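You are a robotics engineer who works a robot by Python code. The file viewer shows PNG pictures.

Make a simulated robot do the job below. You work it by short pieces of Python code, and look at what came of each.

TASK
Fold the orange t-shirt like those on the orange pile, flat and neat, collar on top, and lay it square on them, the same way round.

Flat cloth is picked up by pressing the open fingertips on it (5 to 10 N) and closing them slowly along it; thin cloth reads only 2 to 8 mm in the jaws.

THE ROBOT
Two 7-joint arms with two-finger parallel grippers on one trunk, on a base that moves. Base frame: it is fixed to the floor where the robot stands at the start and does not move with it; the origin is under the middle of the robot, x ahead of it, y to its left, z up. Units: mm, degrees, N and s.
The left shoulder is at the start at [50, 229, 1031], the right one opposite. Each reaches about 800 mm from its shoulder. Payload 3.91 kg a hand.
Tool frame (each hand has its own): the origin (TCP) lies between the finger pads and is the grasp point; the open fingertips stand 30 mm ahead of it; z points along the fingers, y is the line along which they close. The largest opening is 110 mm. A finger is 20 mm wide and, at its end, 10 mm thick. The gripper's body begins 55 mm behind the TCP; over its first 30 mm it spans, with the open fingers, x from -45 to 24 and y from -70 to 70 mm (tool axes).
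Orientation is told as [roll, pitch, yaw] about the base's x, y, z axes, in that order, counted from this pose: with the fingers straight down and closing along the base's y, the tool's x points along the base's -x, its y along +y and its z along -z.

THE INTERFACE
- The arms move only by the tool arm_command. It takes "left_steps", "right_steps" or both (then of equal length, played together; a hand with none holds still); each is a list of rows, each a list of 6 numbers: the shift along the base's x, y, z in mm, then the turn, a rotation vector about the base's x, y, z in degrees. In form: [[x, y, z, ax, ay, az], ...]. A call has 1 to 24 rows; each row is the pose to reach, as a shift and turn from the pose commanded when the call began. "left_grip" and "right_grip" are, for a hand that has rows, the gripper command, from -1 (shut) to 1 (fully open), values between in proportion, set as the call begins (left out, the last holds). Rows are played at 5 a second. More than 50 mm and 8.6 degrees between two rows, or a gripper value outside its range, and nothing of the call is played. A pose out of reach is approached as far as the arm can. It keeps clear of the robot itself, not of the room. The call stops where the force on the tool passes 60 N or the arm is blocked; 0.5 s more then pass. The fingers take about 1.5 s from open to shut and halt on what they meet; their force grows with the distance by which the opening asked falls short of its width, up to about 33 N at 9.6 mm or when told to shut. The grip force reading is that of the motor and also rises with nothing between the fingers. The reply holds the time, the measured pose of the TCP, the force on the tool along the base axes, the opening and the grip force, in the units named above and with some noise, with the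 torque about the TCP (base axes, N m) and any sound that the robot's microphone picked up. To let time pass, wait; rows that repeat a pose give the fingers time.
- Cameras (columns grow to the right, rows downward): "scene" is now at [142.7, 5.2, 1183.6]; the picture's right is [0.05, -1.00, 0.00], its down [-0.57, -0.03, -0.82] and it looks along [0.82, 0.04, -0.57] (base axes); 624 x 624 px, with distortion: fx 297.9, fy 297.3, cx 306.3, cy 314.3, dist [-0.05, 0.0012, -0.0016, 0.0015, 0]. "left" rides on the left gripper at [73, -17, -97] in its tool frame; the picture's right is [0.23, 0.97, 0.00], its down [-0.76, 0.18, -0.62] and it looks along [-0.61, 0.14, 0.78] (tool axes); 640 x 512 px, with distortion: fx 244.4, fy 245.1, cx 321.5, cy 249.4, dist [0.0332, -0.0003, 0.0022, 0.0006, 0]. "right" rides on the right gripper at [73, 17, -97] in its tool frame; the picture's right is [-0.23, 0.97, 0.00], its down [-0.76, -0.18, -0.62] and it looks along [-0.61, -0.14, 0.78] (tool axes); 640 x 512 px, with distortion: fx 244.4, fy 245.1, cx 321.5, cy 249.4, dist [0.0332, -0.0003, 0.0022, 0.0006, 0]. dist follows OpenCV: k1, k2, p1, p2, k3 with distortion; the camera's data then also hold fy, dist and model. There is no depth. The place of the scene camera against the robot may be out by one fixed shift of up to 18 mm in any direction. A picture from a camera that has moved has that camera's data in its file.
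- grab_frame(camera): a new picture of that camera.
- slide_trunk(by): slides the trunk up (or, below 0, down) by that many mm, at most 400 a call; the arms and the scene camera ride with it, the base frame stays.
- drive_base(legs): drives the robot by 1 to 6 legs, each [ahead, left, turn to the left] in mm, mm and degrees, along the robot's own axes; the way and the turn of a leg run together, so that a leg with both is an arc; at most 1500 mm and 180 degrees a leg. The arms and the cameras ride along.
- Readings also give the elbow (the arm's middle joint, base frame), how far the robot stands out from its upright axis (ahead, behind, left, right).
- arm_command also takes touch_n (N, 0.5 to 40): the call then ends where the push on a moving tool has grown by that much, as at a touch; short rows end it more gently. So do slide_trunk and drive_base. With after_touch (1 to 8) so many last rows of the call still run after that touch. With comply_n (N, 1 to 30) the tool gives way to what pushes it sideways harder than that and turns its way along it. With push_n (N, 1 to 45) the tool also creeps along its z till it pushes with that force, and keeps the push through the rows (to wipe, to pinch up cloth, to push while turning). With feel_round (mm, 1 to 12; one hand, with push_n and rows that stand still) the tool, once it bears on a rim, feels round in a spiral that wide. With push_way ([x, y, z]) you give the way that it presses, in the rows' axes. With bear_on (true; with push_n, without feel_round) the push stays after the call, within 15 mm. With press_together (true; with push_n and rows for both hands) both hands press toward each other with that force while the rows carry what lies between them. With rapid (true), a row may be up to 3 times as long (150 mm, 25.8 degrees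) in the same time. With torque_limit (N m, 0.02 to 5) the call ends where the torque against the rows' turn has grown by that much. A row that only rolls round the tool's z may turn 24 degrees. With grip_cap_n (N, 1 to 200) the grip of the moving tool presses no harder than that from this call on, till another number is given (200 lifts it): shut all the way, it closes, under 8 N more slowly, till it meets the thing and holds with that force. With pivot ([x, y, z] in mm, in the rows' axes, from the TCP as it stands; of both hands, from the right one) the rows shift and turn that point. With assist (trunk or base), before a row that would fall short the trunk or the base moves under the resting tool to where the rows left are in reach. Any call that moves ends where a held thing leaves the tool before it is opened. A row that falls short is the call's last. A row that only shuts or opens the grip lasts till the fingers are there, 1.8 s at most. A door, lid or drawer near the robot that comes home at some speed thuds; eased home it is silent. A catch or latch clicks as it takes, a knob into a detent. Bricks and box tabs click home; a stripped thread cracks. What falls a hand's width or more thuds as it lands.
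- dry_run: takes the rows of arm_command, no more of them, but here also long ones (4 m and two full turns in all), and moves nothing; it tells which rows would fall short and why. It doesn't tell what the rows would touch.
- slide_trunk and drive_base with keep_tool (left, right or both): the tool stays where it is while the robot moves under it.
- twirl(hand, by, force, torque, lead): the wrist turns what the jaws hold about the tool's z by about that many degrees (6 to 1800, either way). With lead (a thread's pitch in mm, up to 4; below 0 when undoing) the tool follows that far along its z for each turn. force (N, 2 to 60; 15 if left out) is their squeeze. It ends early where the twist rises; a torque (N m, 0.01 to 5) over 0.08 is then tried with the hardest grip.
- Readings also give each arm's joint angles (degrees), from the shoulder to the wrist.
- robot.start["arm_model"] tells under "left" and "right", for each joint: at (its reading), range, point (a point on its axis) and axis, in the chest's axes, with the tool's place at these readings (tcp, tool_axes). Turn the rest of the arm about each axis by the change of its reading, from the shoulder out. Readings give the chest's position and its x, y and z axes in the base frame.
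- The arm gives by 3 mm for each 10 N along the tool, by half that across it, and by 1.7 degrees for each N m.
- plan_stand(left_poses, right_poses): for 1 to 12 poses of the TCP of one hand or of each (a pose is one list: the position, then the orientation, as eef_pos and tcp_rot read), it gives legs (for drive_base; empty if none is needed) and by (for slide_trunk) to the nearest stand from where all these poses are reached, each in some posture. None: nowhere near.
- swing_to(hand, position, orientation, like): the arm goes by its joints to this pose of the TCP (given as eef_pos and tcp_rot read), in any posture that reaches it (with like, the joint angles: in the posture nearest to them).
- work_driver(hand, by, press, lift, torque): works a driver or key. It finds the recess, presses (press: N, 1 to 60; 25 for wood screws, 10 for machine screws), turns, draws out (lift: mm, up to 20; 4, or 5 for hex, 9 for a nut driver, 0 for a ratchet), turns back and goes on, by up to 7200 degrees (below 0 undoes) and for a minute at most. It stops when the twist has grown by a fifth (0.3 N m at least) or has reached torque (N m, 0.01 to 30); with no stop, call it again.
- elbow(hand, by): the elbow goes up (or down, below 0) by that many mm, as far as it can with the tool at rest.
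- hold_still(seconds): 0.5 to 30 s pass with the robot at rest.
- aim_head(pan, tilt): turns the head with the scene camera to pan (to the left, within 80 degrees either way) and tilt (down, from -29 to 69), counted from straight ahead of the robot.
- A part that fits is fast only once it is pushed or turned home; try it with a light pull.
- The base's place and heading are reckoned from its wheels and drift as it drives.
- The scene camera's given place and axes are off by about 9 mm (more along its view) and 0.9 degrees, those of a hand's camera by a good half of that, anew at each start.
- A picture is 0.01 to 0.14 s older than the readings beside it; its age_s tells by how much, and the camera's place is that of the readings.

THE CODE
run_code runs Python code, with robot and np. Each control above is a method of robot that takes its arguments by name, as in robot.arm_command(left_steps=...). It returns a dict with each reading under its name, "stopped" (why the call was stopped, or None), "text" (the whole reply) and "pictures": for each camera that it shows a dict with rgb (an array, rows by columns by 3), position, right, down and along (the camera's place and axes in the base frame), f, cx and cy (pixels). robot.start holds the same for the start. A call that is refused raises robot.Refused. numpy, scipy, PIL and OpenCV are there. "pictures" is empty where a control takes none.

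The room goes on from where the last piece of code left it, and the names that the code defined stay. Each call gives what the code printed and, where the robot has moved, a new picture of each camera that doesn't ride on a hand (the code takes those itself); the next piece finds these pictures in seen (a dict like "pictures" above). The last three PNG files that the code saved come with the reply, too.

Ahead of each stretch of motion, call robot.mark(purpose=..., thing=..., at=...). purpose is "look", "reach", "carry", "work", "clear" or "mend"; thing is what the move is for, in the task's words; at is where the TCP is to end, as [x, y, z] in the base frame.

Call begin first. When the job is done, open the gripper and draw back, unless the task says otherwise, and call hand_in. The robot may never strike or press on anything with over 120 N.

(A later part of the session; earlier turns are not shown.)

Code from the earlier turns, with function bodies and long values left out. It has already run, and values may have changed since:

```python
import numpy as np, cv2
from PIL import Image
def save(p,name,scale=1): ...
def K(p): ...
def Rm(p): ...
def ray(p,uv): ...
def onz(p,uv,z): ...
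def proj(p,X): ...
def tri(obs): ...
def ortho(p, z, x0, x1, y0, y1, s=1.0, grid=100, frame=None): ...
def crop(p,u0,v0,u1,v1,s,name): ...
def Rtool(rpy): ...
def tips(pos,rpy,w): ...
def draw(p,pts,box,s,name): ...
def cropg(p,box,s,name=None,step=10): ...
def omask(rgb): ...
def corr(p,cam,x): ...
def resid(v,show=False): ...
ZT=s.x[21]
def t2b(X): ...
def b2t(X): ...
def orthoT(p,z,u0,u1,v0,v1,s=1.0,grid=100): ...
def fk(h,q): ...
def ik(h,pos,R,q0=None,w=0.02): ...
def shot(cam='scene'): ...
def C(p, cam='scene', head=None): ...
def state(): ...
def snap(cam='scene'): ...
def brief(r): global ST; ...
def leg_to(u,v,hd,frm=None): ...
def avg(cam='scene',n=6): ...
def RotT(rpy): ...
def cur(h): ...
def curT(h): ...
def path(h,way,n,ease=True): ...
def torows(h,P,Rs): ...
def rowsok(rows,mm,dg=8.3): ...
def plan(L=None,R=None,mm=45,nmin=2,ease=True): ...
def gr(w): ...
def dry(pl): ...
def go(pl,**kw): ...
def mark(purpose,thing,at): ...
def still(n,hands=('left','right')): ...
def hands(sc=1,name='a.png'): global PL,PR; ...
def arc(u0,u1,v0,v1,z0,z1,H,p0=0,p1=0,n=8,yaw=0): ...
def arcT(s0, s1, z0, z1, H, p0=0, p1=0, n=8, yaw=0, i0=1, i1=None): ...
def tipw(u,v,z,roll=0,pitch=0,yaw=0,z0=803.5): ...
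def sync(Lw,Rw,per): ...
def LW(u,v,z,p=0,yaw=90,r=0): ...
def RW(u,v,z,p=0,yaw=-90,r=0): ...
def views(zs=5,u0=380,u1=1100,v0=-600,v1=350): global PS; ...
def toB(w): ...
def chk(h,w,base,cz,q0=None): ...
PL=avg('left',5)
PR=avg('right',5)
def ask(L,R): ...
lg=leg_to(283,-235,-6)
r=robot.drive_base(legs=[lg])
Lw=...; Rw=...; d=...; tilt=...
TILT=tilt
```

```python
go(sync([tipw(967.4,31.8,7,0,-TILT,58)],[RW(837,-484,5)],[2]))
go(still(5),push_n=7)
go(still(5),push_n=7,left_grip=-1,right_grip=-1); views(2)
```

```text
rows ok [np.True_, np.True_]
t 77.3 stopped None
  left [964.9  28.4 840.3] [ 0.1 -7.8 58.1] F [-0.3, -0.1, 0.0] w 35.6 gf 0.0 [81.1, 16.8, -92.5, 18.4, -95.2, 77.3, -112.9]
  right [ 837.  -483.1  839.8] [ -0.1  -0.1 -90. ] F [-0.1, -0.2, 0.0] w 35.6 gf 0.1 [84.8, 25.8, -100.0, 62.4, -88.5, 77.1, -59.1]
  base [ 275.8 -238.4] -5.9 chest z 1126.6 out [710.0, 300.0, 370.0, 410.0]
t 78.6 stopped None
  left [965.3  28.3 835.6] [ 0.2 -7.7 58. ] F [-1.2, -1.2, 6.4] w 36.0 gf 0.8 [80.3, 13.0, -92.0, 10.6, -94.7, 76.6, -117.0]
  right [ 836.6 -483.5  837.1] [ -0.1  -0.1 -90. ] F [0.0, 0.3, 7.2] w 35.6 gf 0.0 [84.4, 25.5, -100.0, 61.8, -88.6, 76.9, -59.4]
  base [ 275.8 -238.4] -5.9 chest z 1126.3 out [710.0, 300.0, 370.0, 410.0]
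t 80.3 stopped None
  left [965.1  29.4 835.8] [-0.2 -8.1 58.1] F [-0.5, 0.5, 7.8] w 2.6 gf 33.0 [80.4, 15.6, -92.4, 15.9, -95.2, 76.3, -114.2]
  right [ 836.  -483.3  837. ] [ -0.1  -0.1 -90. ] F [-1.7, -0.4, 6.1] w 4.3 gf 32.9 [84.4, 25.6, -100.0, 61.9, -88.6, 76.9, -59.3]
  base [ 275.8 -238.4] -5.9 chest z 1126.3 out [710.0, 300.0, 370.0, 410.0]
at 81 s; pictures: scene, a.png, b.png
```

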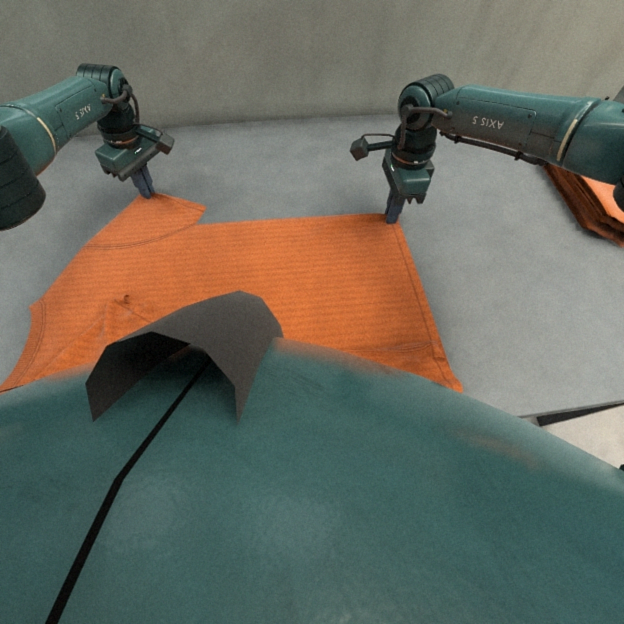

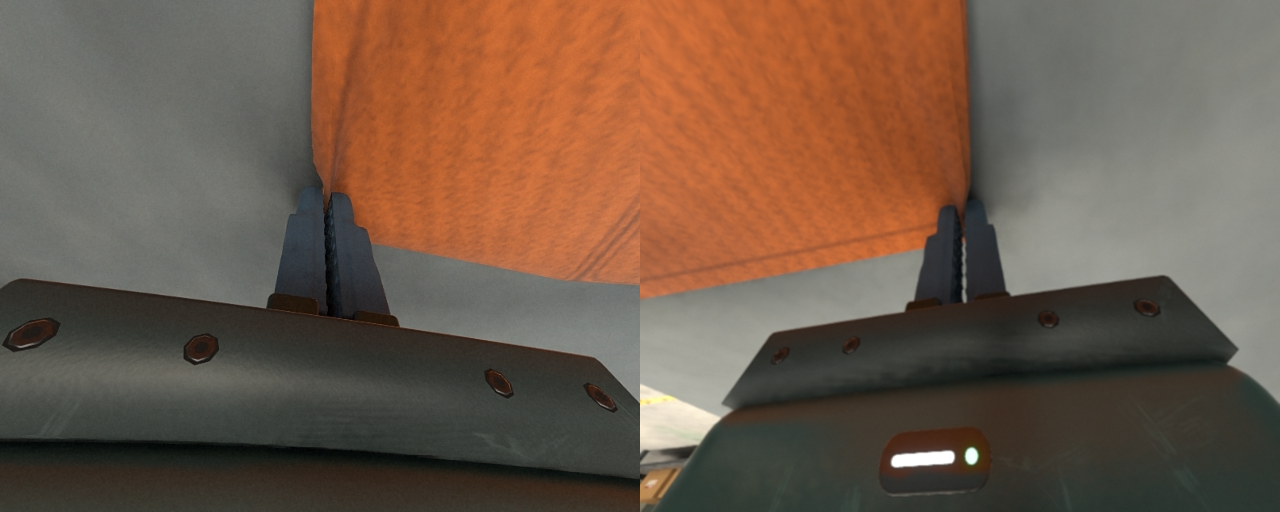

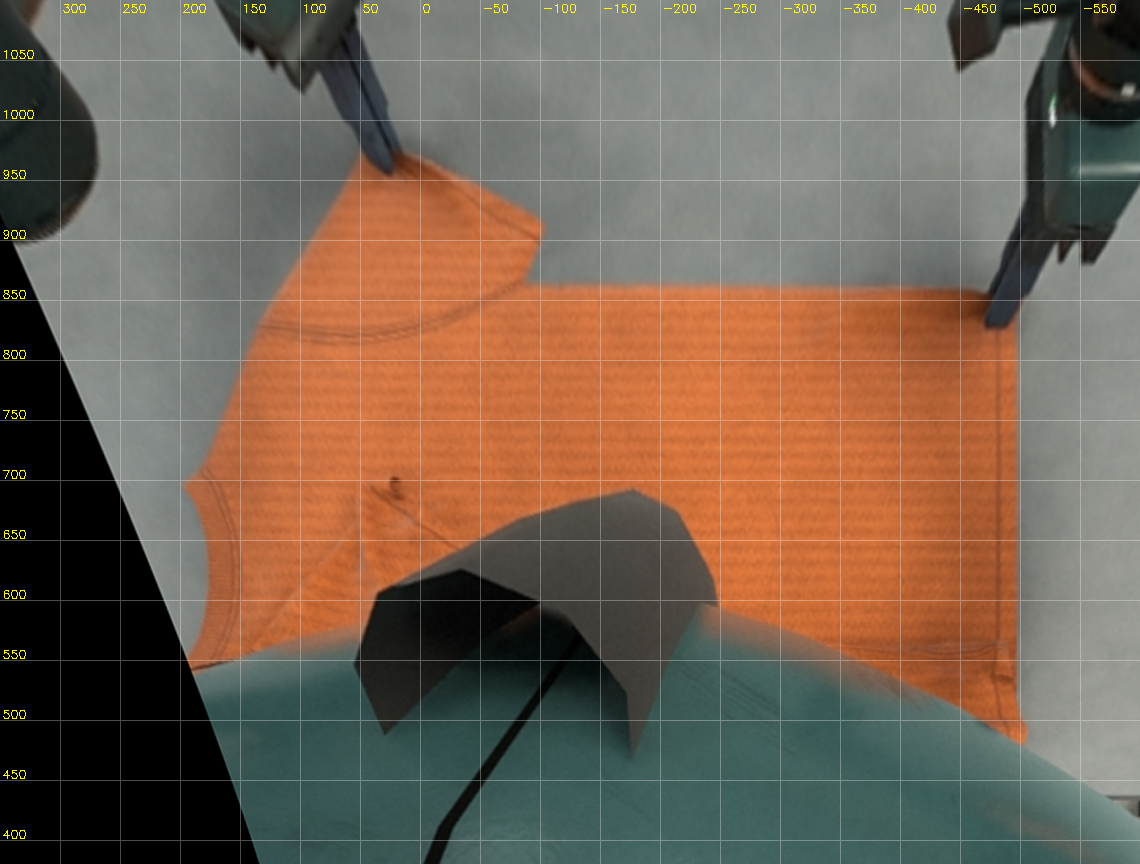

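```python
Lw=[tipw(935,31,45,0,-9,62),tipw(880,30,98,0,-12,71),tipw(822,29,150,0,-14,81),tipw(772,29,186,0,-15,88)]
Rw=[RW(824,-483,18),RW(804,-483,38),RW(783,-483,57),RW(765,-483,71)]
pl=sync(Lw,Rw,[4,3,3,4]); d=dry(pl)
mark("work","orange t-shirt: fold the far side in",(578,29,860))
if 'short' not in d['text']:
    go(pl); hands(name='c.png')
    if ST['left_width']>1.5 and ST['right_width']>1.5:
        lg=leg_to(200,-335,0); print(lg)
        r=robot.drive_base(legs=[lg],keep_tool="both"); brief(r); views(2)
```

```text
rows ok [np.True_, np.True_]
rows 14 every row is in reach
t 83.9 stopped None
  left [ 771.7   21.3 1014.5] [  0.3 -14.9  87.8] F [0.0, -0.2, -0.2] w 2.6 gf 32.8 [102.5, 52.5, -93.7, 99.2, -91.0, 106.5, -41.2]
  right [ 765.6 -483.2  902.4] [  0.2   0.3 -90. ] F [0.1, 0.3, -0.4] w 4.3 gf 32.7 [91.8, 39.2, -98.7, 89.0, -88.4, 82.2, -46.4]
  base [ 275.8 -238.4] -5.9 chest z 1126.2 out [570.0, 300.0, 530.0, 470.0]
[-70.70552476986532, -100.43657115472101, 5.922951367518282]
t 87.6 stopped None
  left [ 770.5   23.2 1013.6] [  0.3 -14.9  88.1] F [-0.2, -0.2, -0.2] w 2.6 gf 32.6 [100.3, 41.3, -94.6, 67.3, -97.5, 101.2, -67.9]
  right [ 764.4 -482.1  901.6] [  0.1   0.3 -90. ] F [-0.2, -0.1, -0.3] w 4.3 gf 33.1 [90.4, 25.9, -97.4, 70.7, -87.1, 83.0, -45.3]
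  base [ 201.2 -332.4] 0.4 chest z 1126.1 out [630.0, 300.0, 480.0, 410.0]
at 88 s; pictures: scene, c.png, a.png, b.png
```

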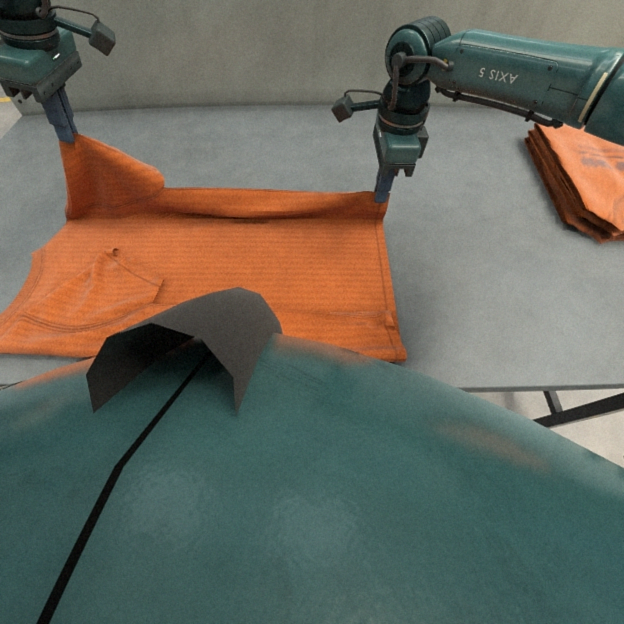

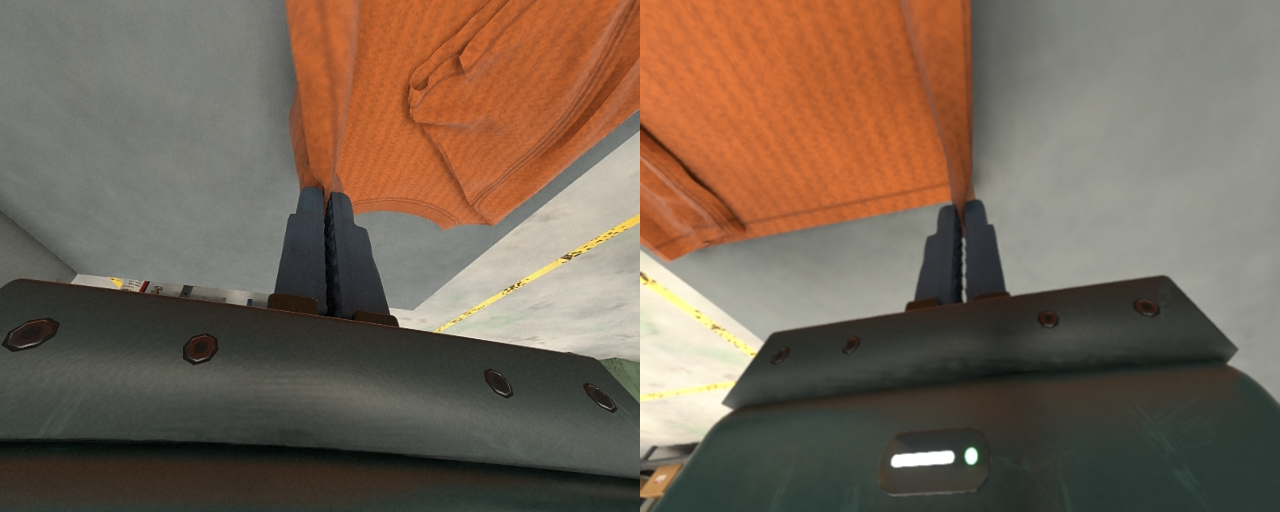

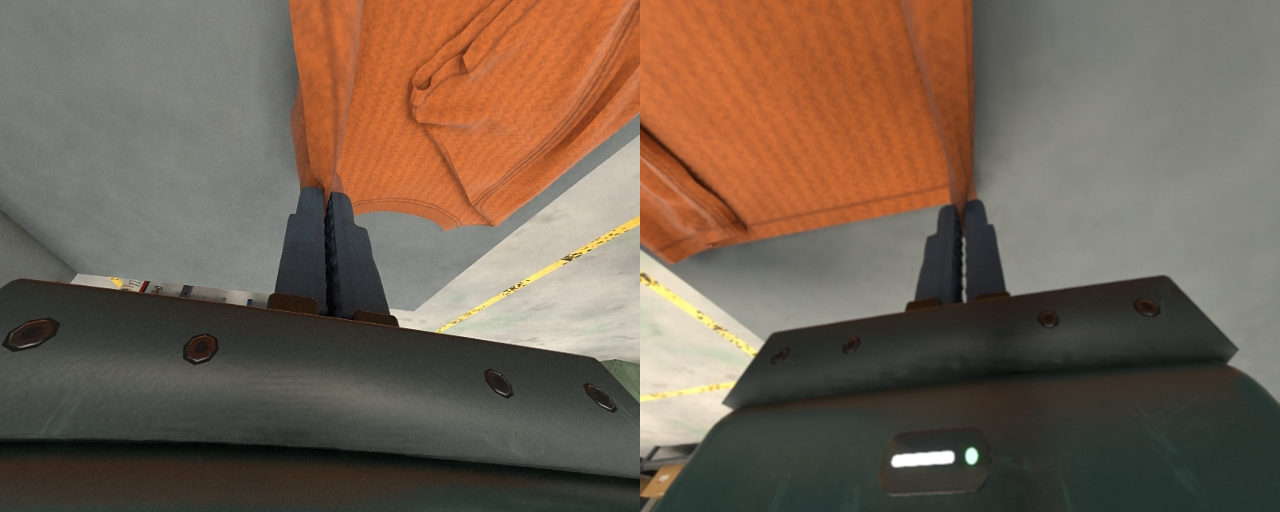

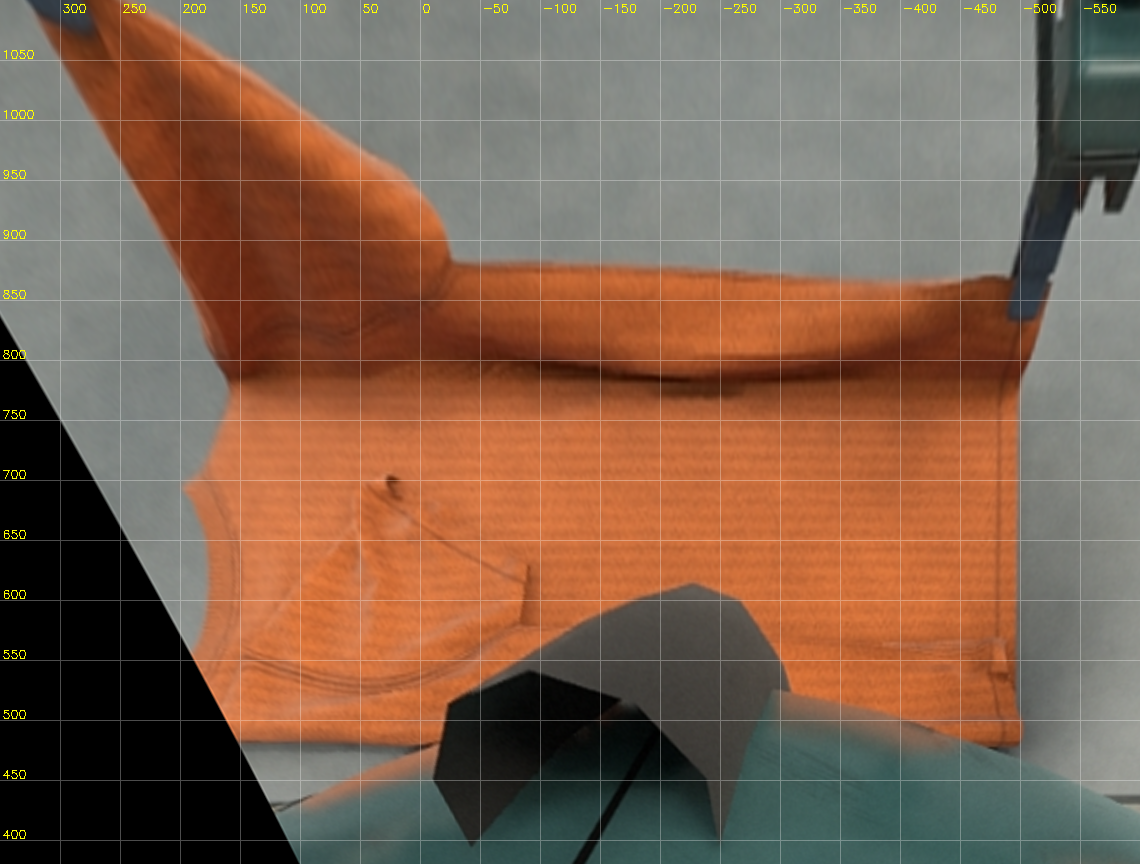

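```python
Lw=[tipw(745,29,186,0,-14,92),tipw(700,28,146,0,-10,100),tipw(650,28,97,0,-5,109),LW(607,28,53,-8,116),LW(583,28,29,-15,120)]
Rw=[RW(752,-483,68),RW(740,-483,54,-4),RW(726,-483,39,-10),RW(715,-483,27,-16),RW(708,-483,20,-20)]
pl=sync(Lw,Rw,[3,4,4,4,4]); d=dry(pl)
if 'short' not in d['text']:
    go(pl); views(5)
```

```text
rows ok [np.True_, np.True_]
rows 19 every row is in reach
t 92.3 stopped None
  left [575.5  28.5 861.3] [-13.    7.6 119.3] F [0.3, -0.8, -0.1] w 2.6 gf 33.3 [79.5, 85.6, -96.2, 125.2, -111.0, 65.7, -15.7]
  right [ 697.9 -482.9  853.5] [ 19.9   0.1 -89.8] F [-0.2, 0.0, -0.2] w 4.0 gf 33.4 [87.2, 39.4, -103.8, 105.4, -116.0, 68.6, -17.0]
  base [ 201.  -332.6] 0.4 chest z 1126.1 out [530.0, 300.0, 600.0, 470.0]
at 92 s; pictures: scene, a.png, b.png
```

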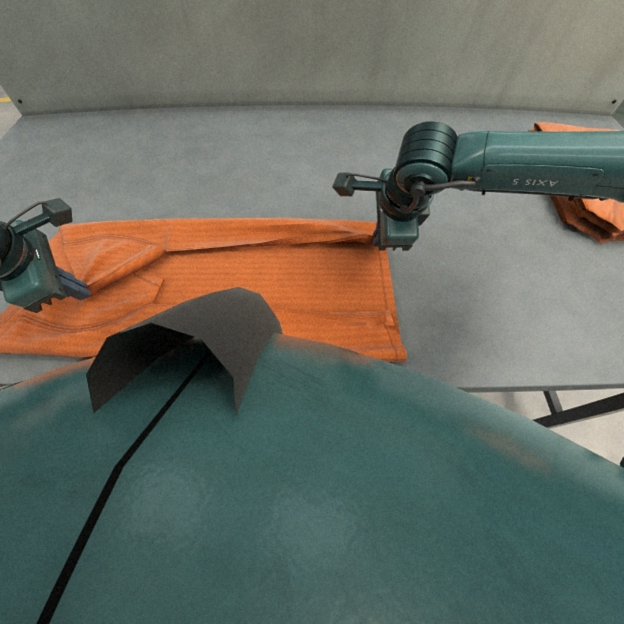

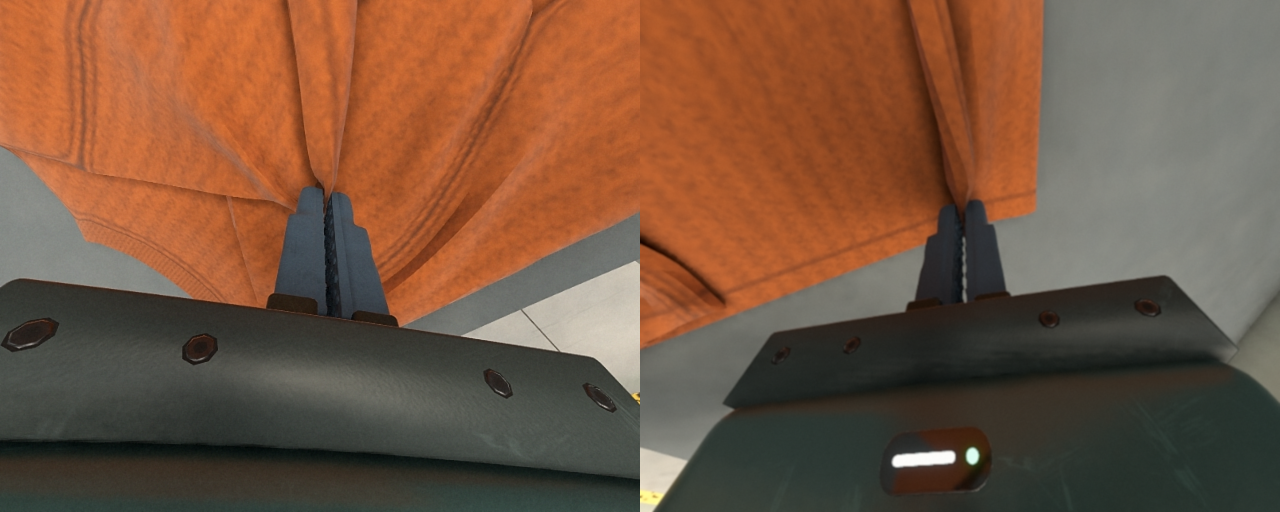

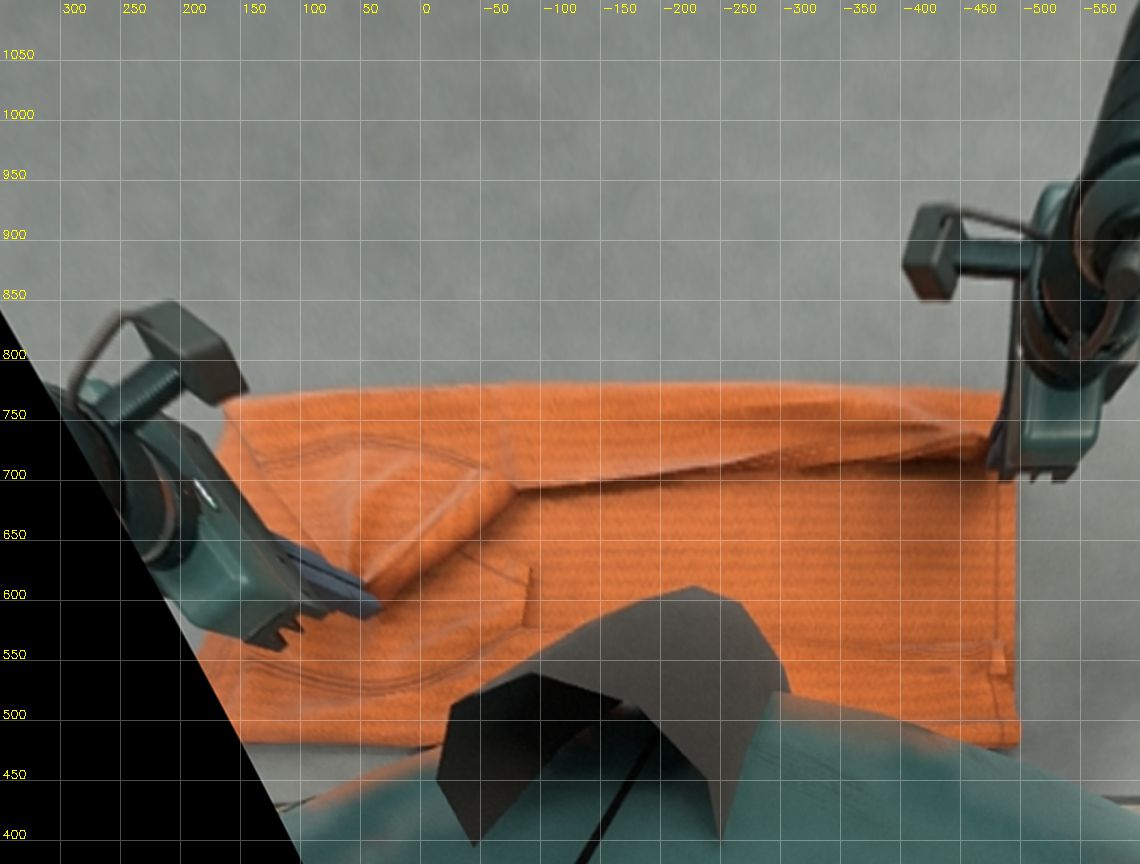

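```python
PL=avg('left',5); PR=avg('right',5); PS=avg()
cropg(PL,(170,0,470,230),4,'a.png'); cropg(PR,(200,0,440,230),4,'b.png'); cropg(PS,(50,200,410,320),4,'c.png')
```

```text
at 92 s; pictures: a.png, b.png, c.png
```

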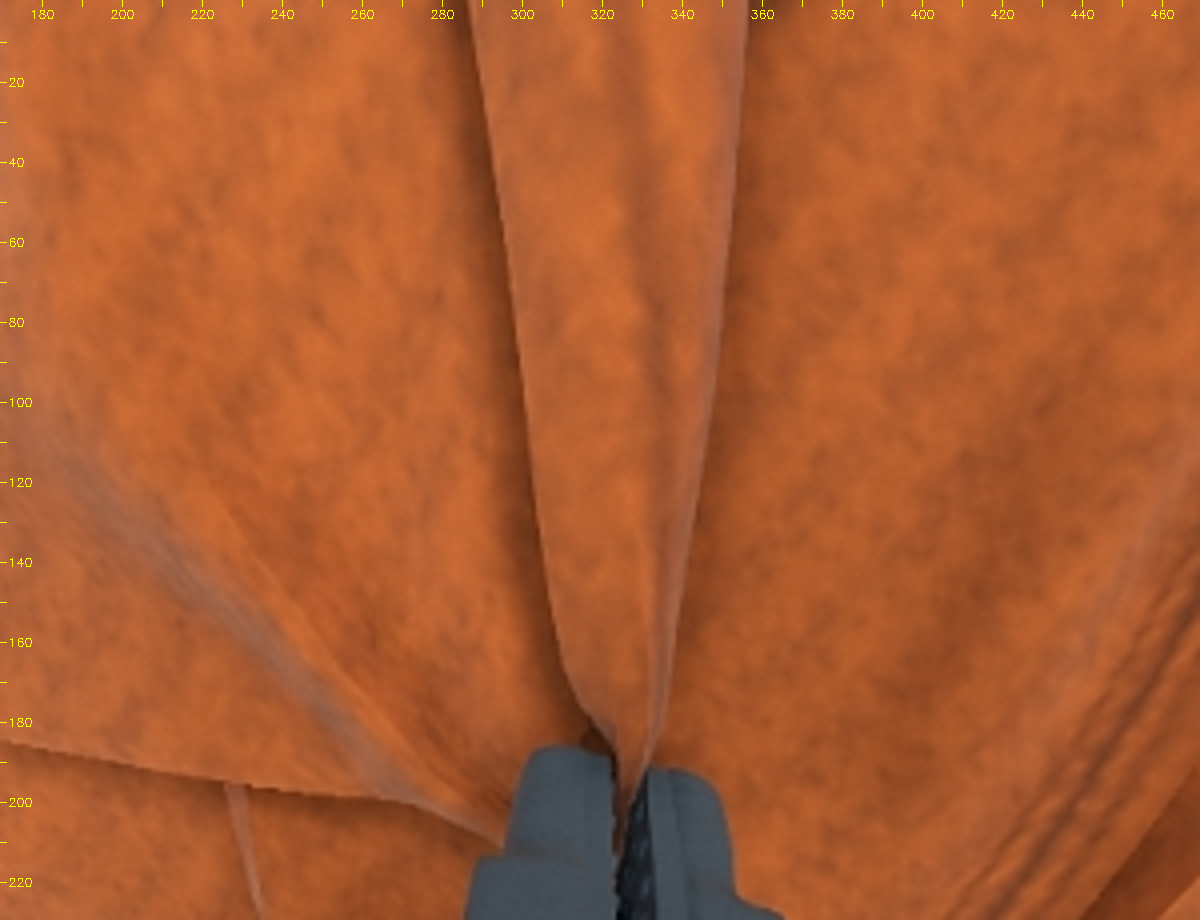

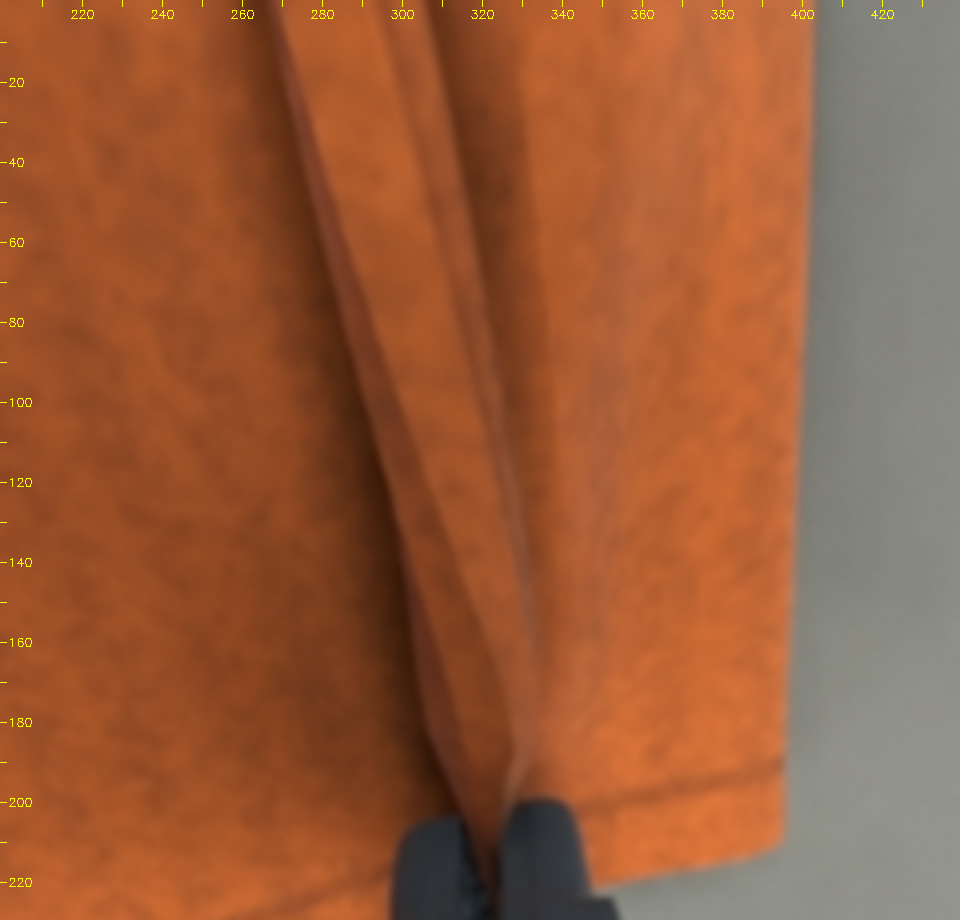

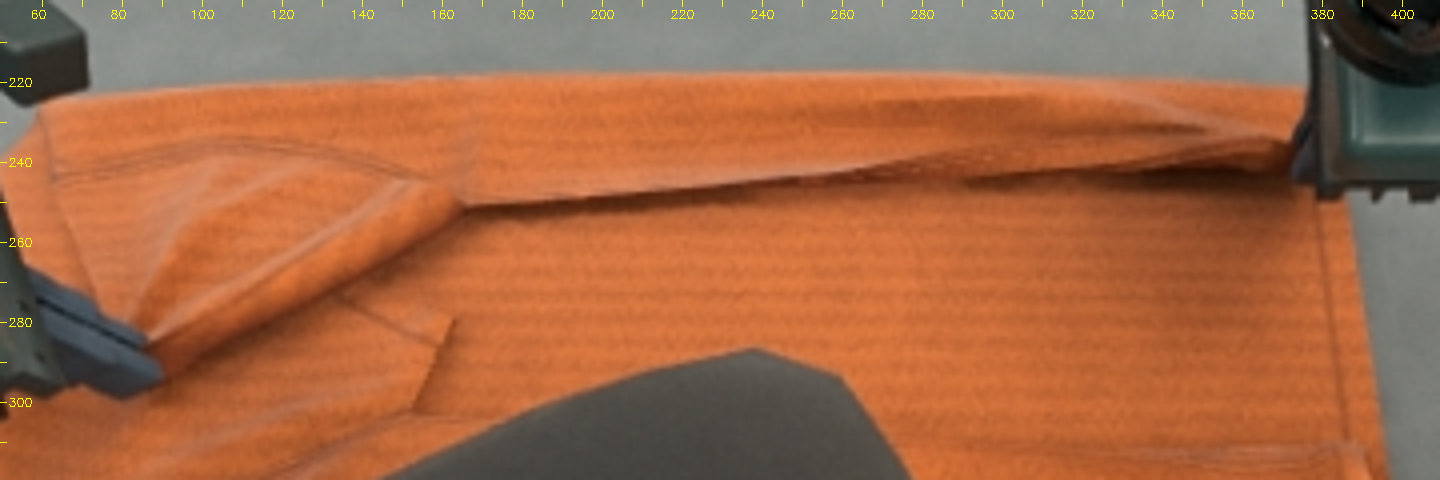

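```python
Lw=[LW(574,28,26,-24,121)]; Rw=[RW(699,-483,19,-28)]
pl=sync(Lw,Rw,[3]); d=dry(pl)
if 'short' not in d['text']:
    go(pl); mark("clear","orange t-shirt",Lw[-1])
    go(still(3),left_grip=gr(44),right_grip=gr(44)); views(8)
    cropg(PS,(50,200,410,320),4,'c.png')
```

```text
rows ok [np.True_, np.True_]
rows 3 every row is in reach
t 93.6 stopped None
  left [561.4  27.9 856.7] [-20.9  11.9 118.7] F [0.7, -0.5, -0.3] w 2.6 gf 32.8 [76.1, 91.4, -98.2, 132.1, -124.2, 57.1, -8.2]
  right [ 685.  -483.1  850.7] [ 28.    0.1 -90.2] F [-0.1, 0.2, 0.0] w 4.0 gf 33.1 [85.6, 41.8, -105.4, 113.0, -129.3, 68.5, -7.2]
  base [ 201.1 -332.6] 0.4 chest z 1126.1 out [510.0, 300.0, 600.0, 480.0]
t 95.1 stopped None
  left [561.6  27.8 856.8] [-20.9  11.9 118.7] F [0.4, -0.6, -0.3] w 43.6 gf 0.0 [76.2, 91.4, -98.2, 132.0, -124.2, 57.2, -8.2]
  right [ 684.9 -483.1  851.2] [ 27.9   0.1 -90.2] F [-0.1, -0.1, -0.1] w 43.9 gf 0.0 [85.7, 41.8, -105.4, 113.0, -129.2, 68.6, -7.3]
  base [ 201.  -332.6] 0.4 chest z 1126.1 out [520.0, 300.0, 600.0, 480.0]
at 96 s; pictures: scene, a.png, b.png, c.png
```

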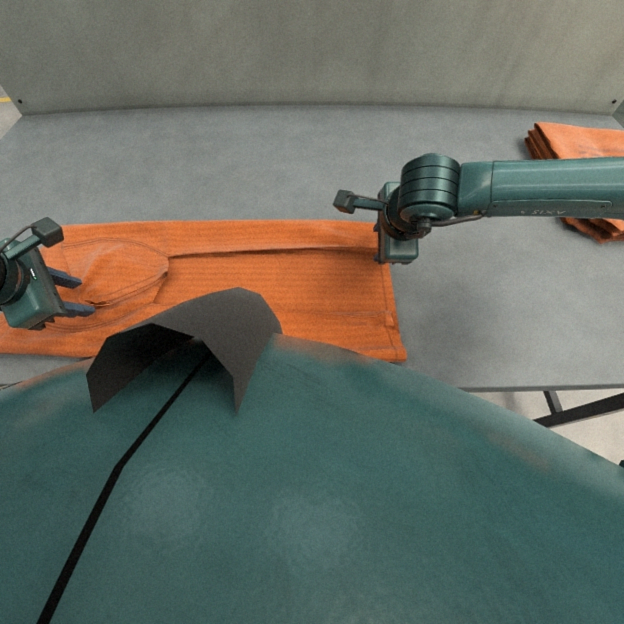

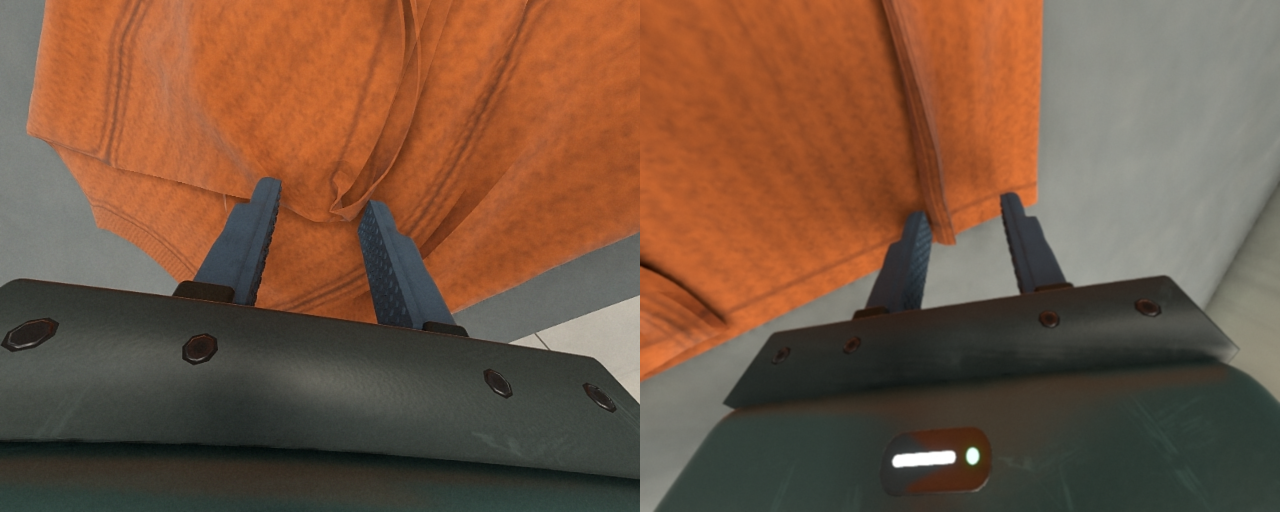

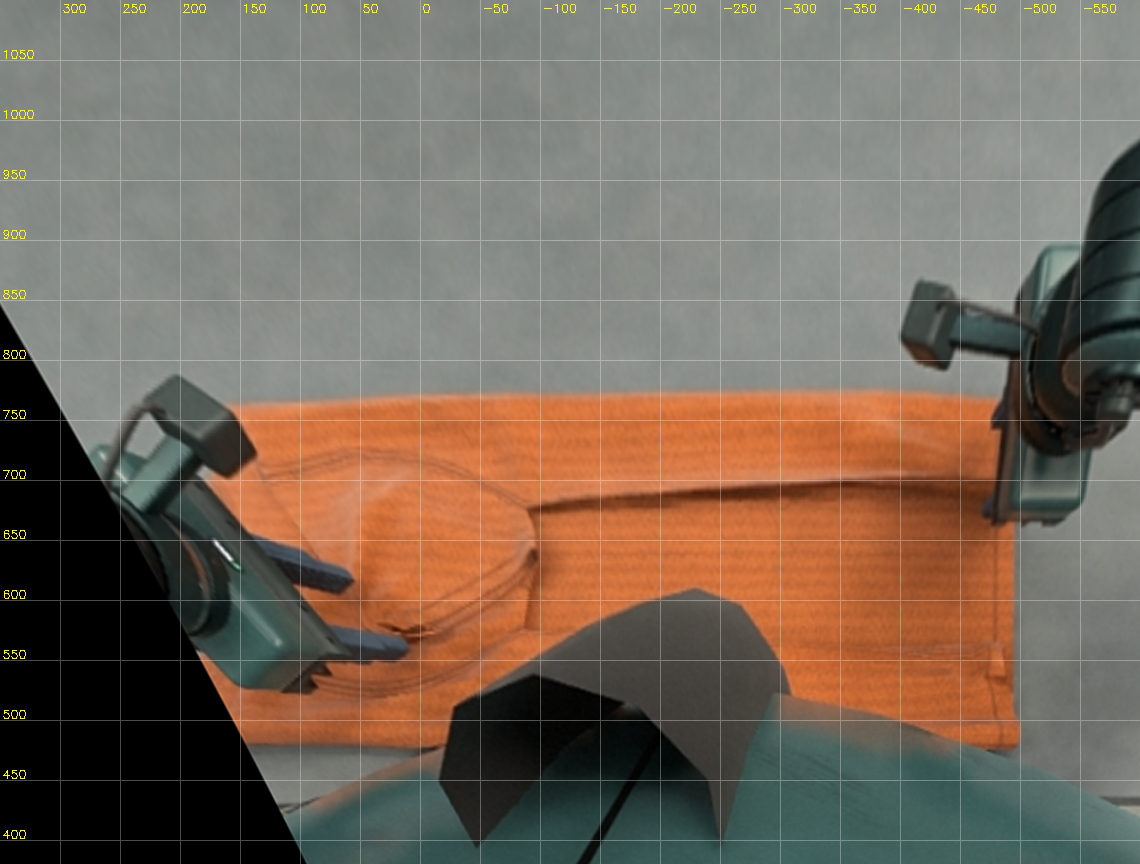

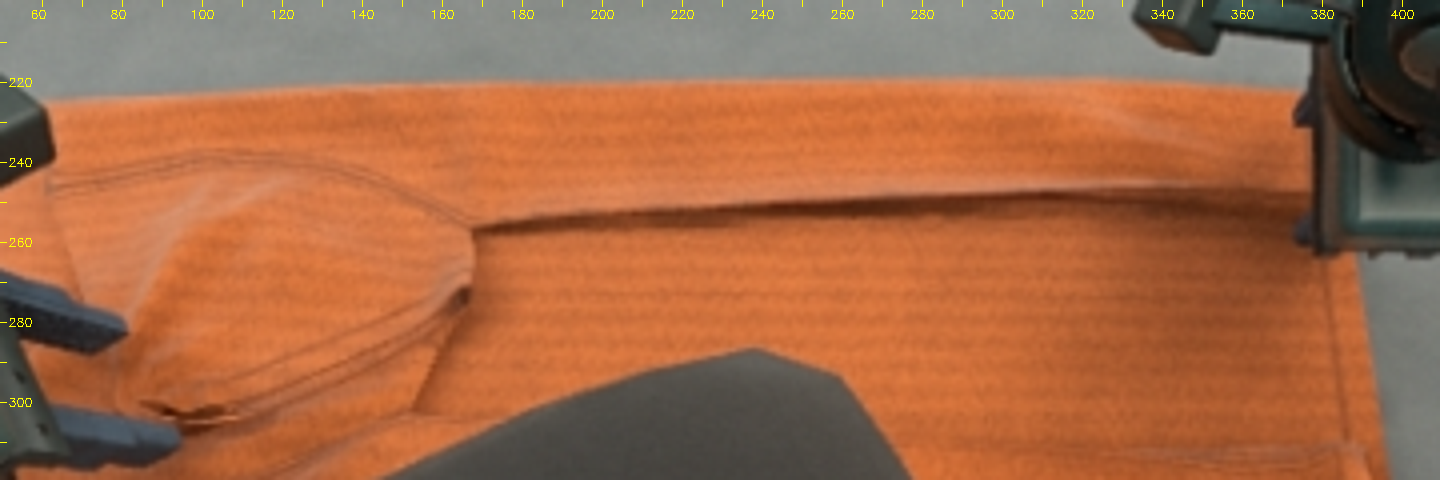

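```python
Lw=[LW(552,22,32,-18,118),LW(535,-20,85,-8,105),LW(520,-240,110,0,50),LW(512,-440,75,0,6),LW(510,-483,38,0,0)]
Rw=[RW(670,-483,20,-20),RW(662,-486,55,-10,-82),RW(700,-488,85,0,-45),RW(733,-486,62,0,-8),RW(738,-485,38,0,0)]
pl=sync(Lw,Rw,[3,3,8,7,3]); d=dry(pl)
mark("reach","orange t-shirt: hem corners",Lw[-1])
if 'short' not in d['text']:
    go(pl); views(8)
    Image.fromarray(np.hstack([orthoT(C(PL,'left'),ZT+6,430,630,-570,-400,3.5,20),orthoT(C(PR,'right'),ZT+6,630,830,-570,-400,3.5,20)])).save('c.png')
```

```text
rows ok [np.True_, np.True_]
rows 24 every row is in reach
t 101.2 stopped None
  left [ 510.1 -483.4  871.9] [0.1 0.1 0.2] F [-0.1, -0.1, 0.1] w 43.6 gf 0.0 [84.2, -12.1, -96.8, 88.3, -95.5, 84.4, -78.9]
  right [ 737.4 -485.1  873.3] [ 0.2 -0.1 -0. ] F [-0.2, 0.0, 0.0] w 43.9 gf 0.0 [88.9, 29.6, -100.0, 78.9, -88.8, 79.2, -130.6]
  base [ 201.  -332.6] 0.4 chest z 1126.5 out [580.0, 300.0, 300.0, 430.0]
at 101 s; pictures: scene, a.png, b.png, c.png
```

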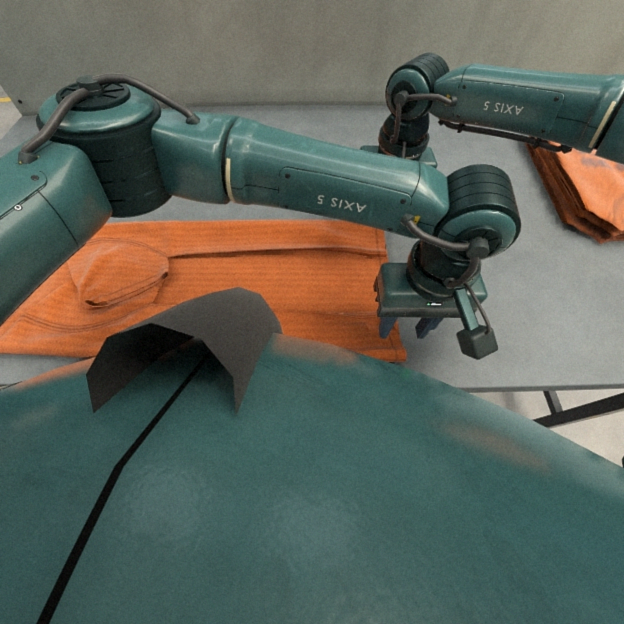

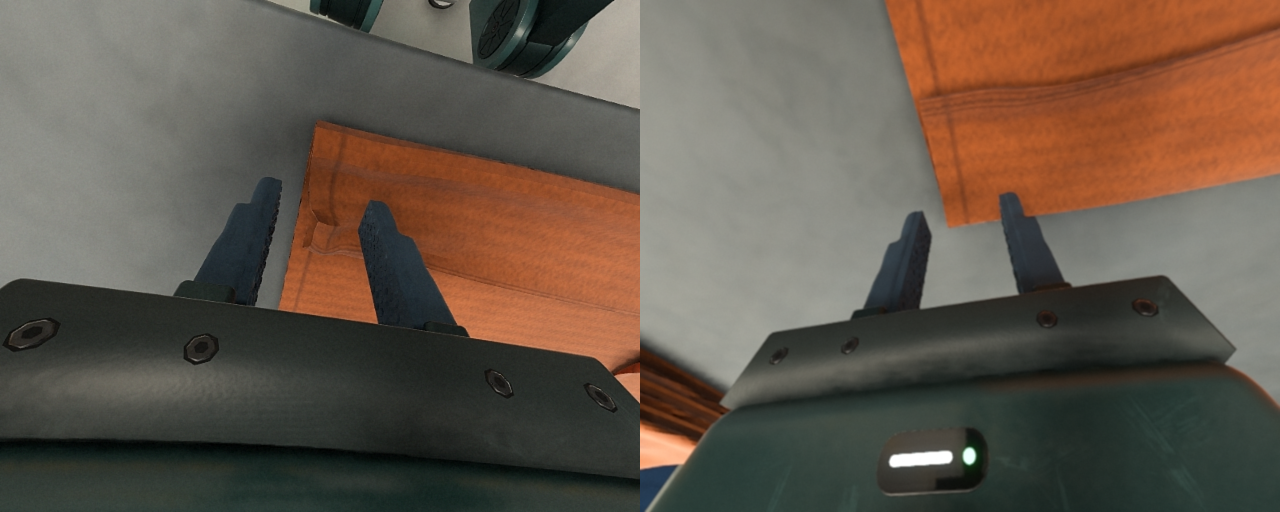

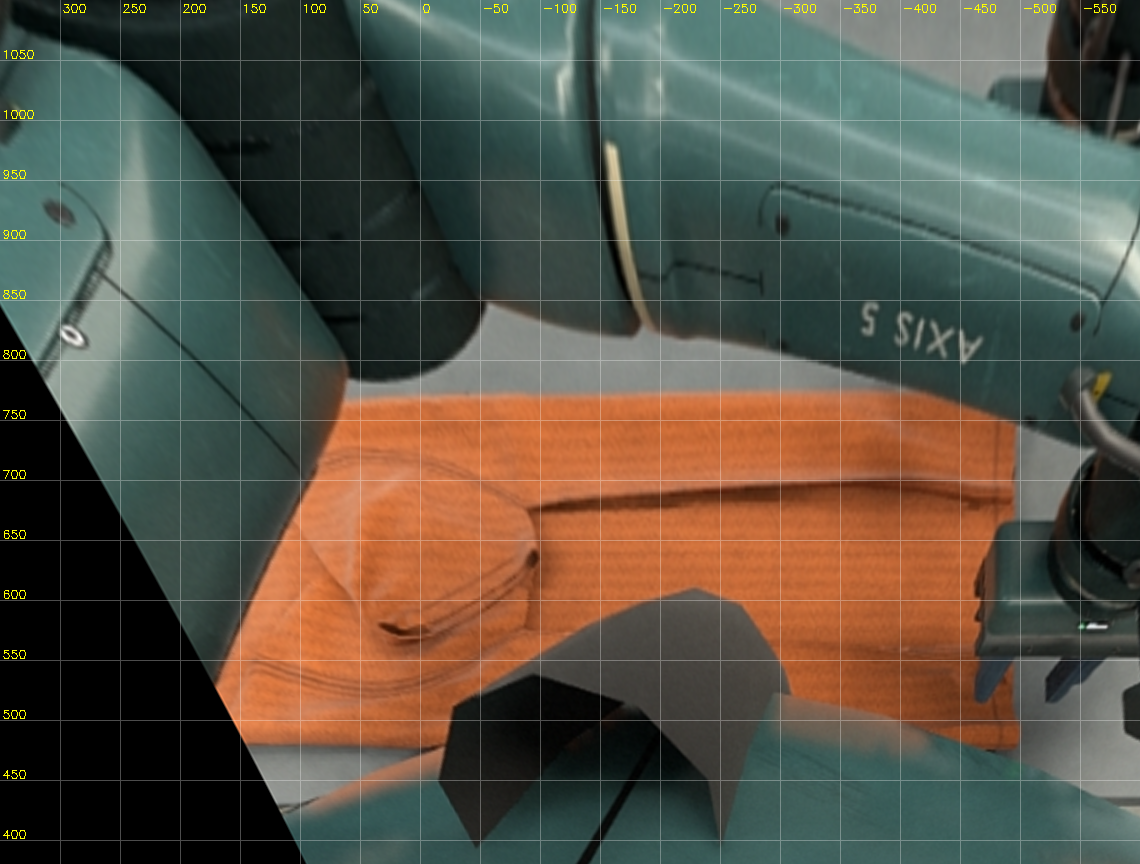

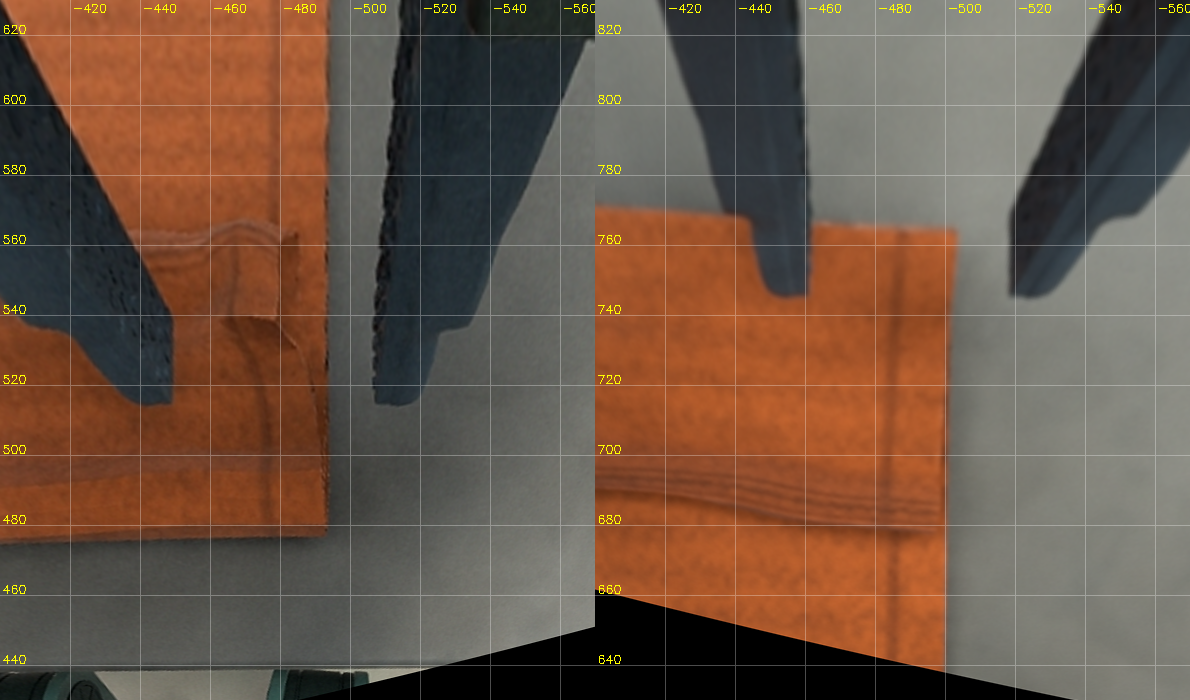

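```python
Lw=[tipw(507,-477,20,3,0,0),tipw(507,-476,9,3,0,0)]; Rw=[tipw(738,-484,20,3,0,0,805.5),tipw(738,-484,9,3,0,0,805.5)]
go(sync(Lw,Rw,[2,2]))
go(still(5),push_n=7); hands(name='c.png')
go(still(5),push_n=7,left_grip=-1,right_grip=-1); views(8)
```

```text
rows ok [np.True_, np.True_]
t 102.5 stopped None
  left [ 506.8 -477.8  842.6] [ 2.8  0.  -0.3] F [0.1, 0.0, 0.5] w 43.6 gf 0.1 [82.0, -13.2, -100.4, 86.6, -96.8, 83.8, -79.3]
  right [ 738.7 -485.9  844.7] [ 2.9 -0.1 -0. ] F [-0.1, -0.1, 0.1] w 43.9 gf 0.0 [85.4, 30.1, -99.9, 77.5, -89.4, 75.1, -132.5]
  base [ 201.  -332.6] 0.4 chest z 1126.4 out [580.0, 300.0, 300.0, 430.0]
t 103.6 stopped None
  left [ 506.4 -477.3  834.1] [ 2.8 -0.1 -0.3] F [0.7, 0.3, 6.2] w 43.6 gf 0.5 [81.2, -13.3, -101.4, 86.1, -97.5, 83.0, -79.5]
  right [ 738.6 -484.5  837.2] [ 3.1 -0.2  0.1] F [-0.8, -1.4, 6.1] w 43.9 gf 0.0 [84.5, 29.8, -100.0, 76.9, -89.8, 74.1, -132.7]
  base [ 201.  -332.6] 0.4 chest z 1126.9 out [580.0, 300.0, 300.0, 430.0]
t 106.4 stopped None
  left [ 506.4 -477.6  834.9] [ 3.  -0.3  0.1] F [0.9, 0.0, 7.0] w 4.0 gf 33.0 [81.4, -13.6, -101.4, 86.0, -97.5, 83.2, -78.9]
  right [ 738.3 -483.9  838. ] [3.2 0.  0.1] F [-0.8, -0.2, 7.1] w 4.6 gf 33.6 [84.5, 29.7, -99.8, 76.7, -89.5, 74.4, -133.0]
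  base [ 201.  -332.6] 0.4 chest z 1126.7 out [580.0, 300.0, 300.0, 430.0]
at 106 s; pictures: scene, c.png, a.png, b.png
```

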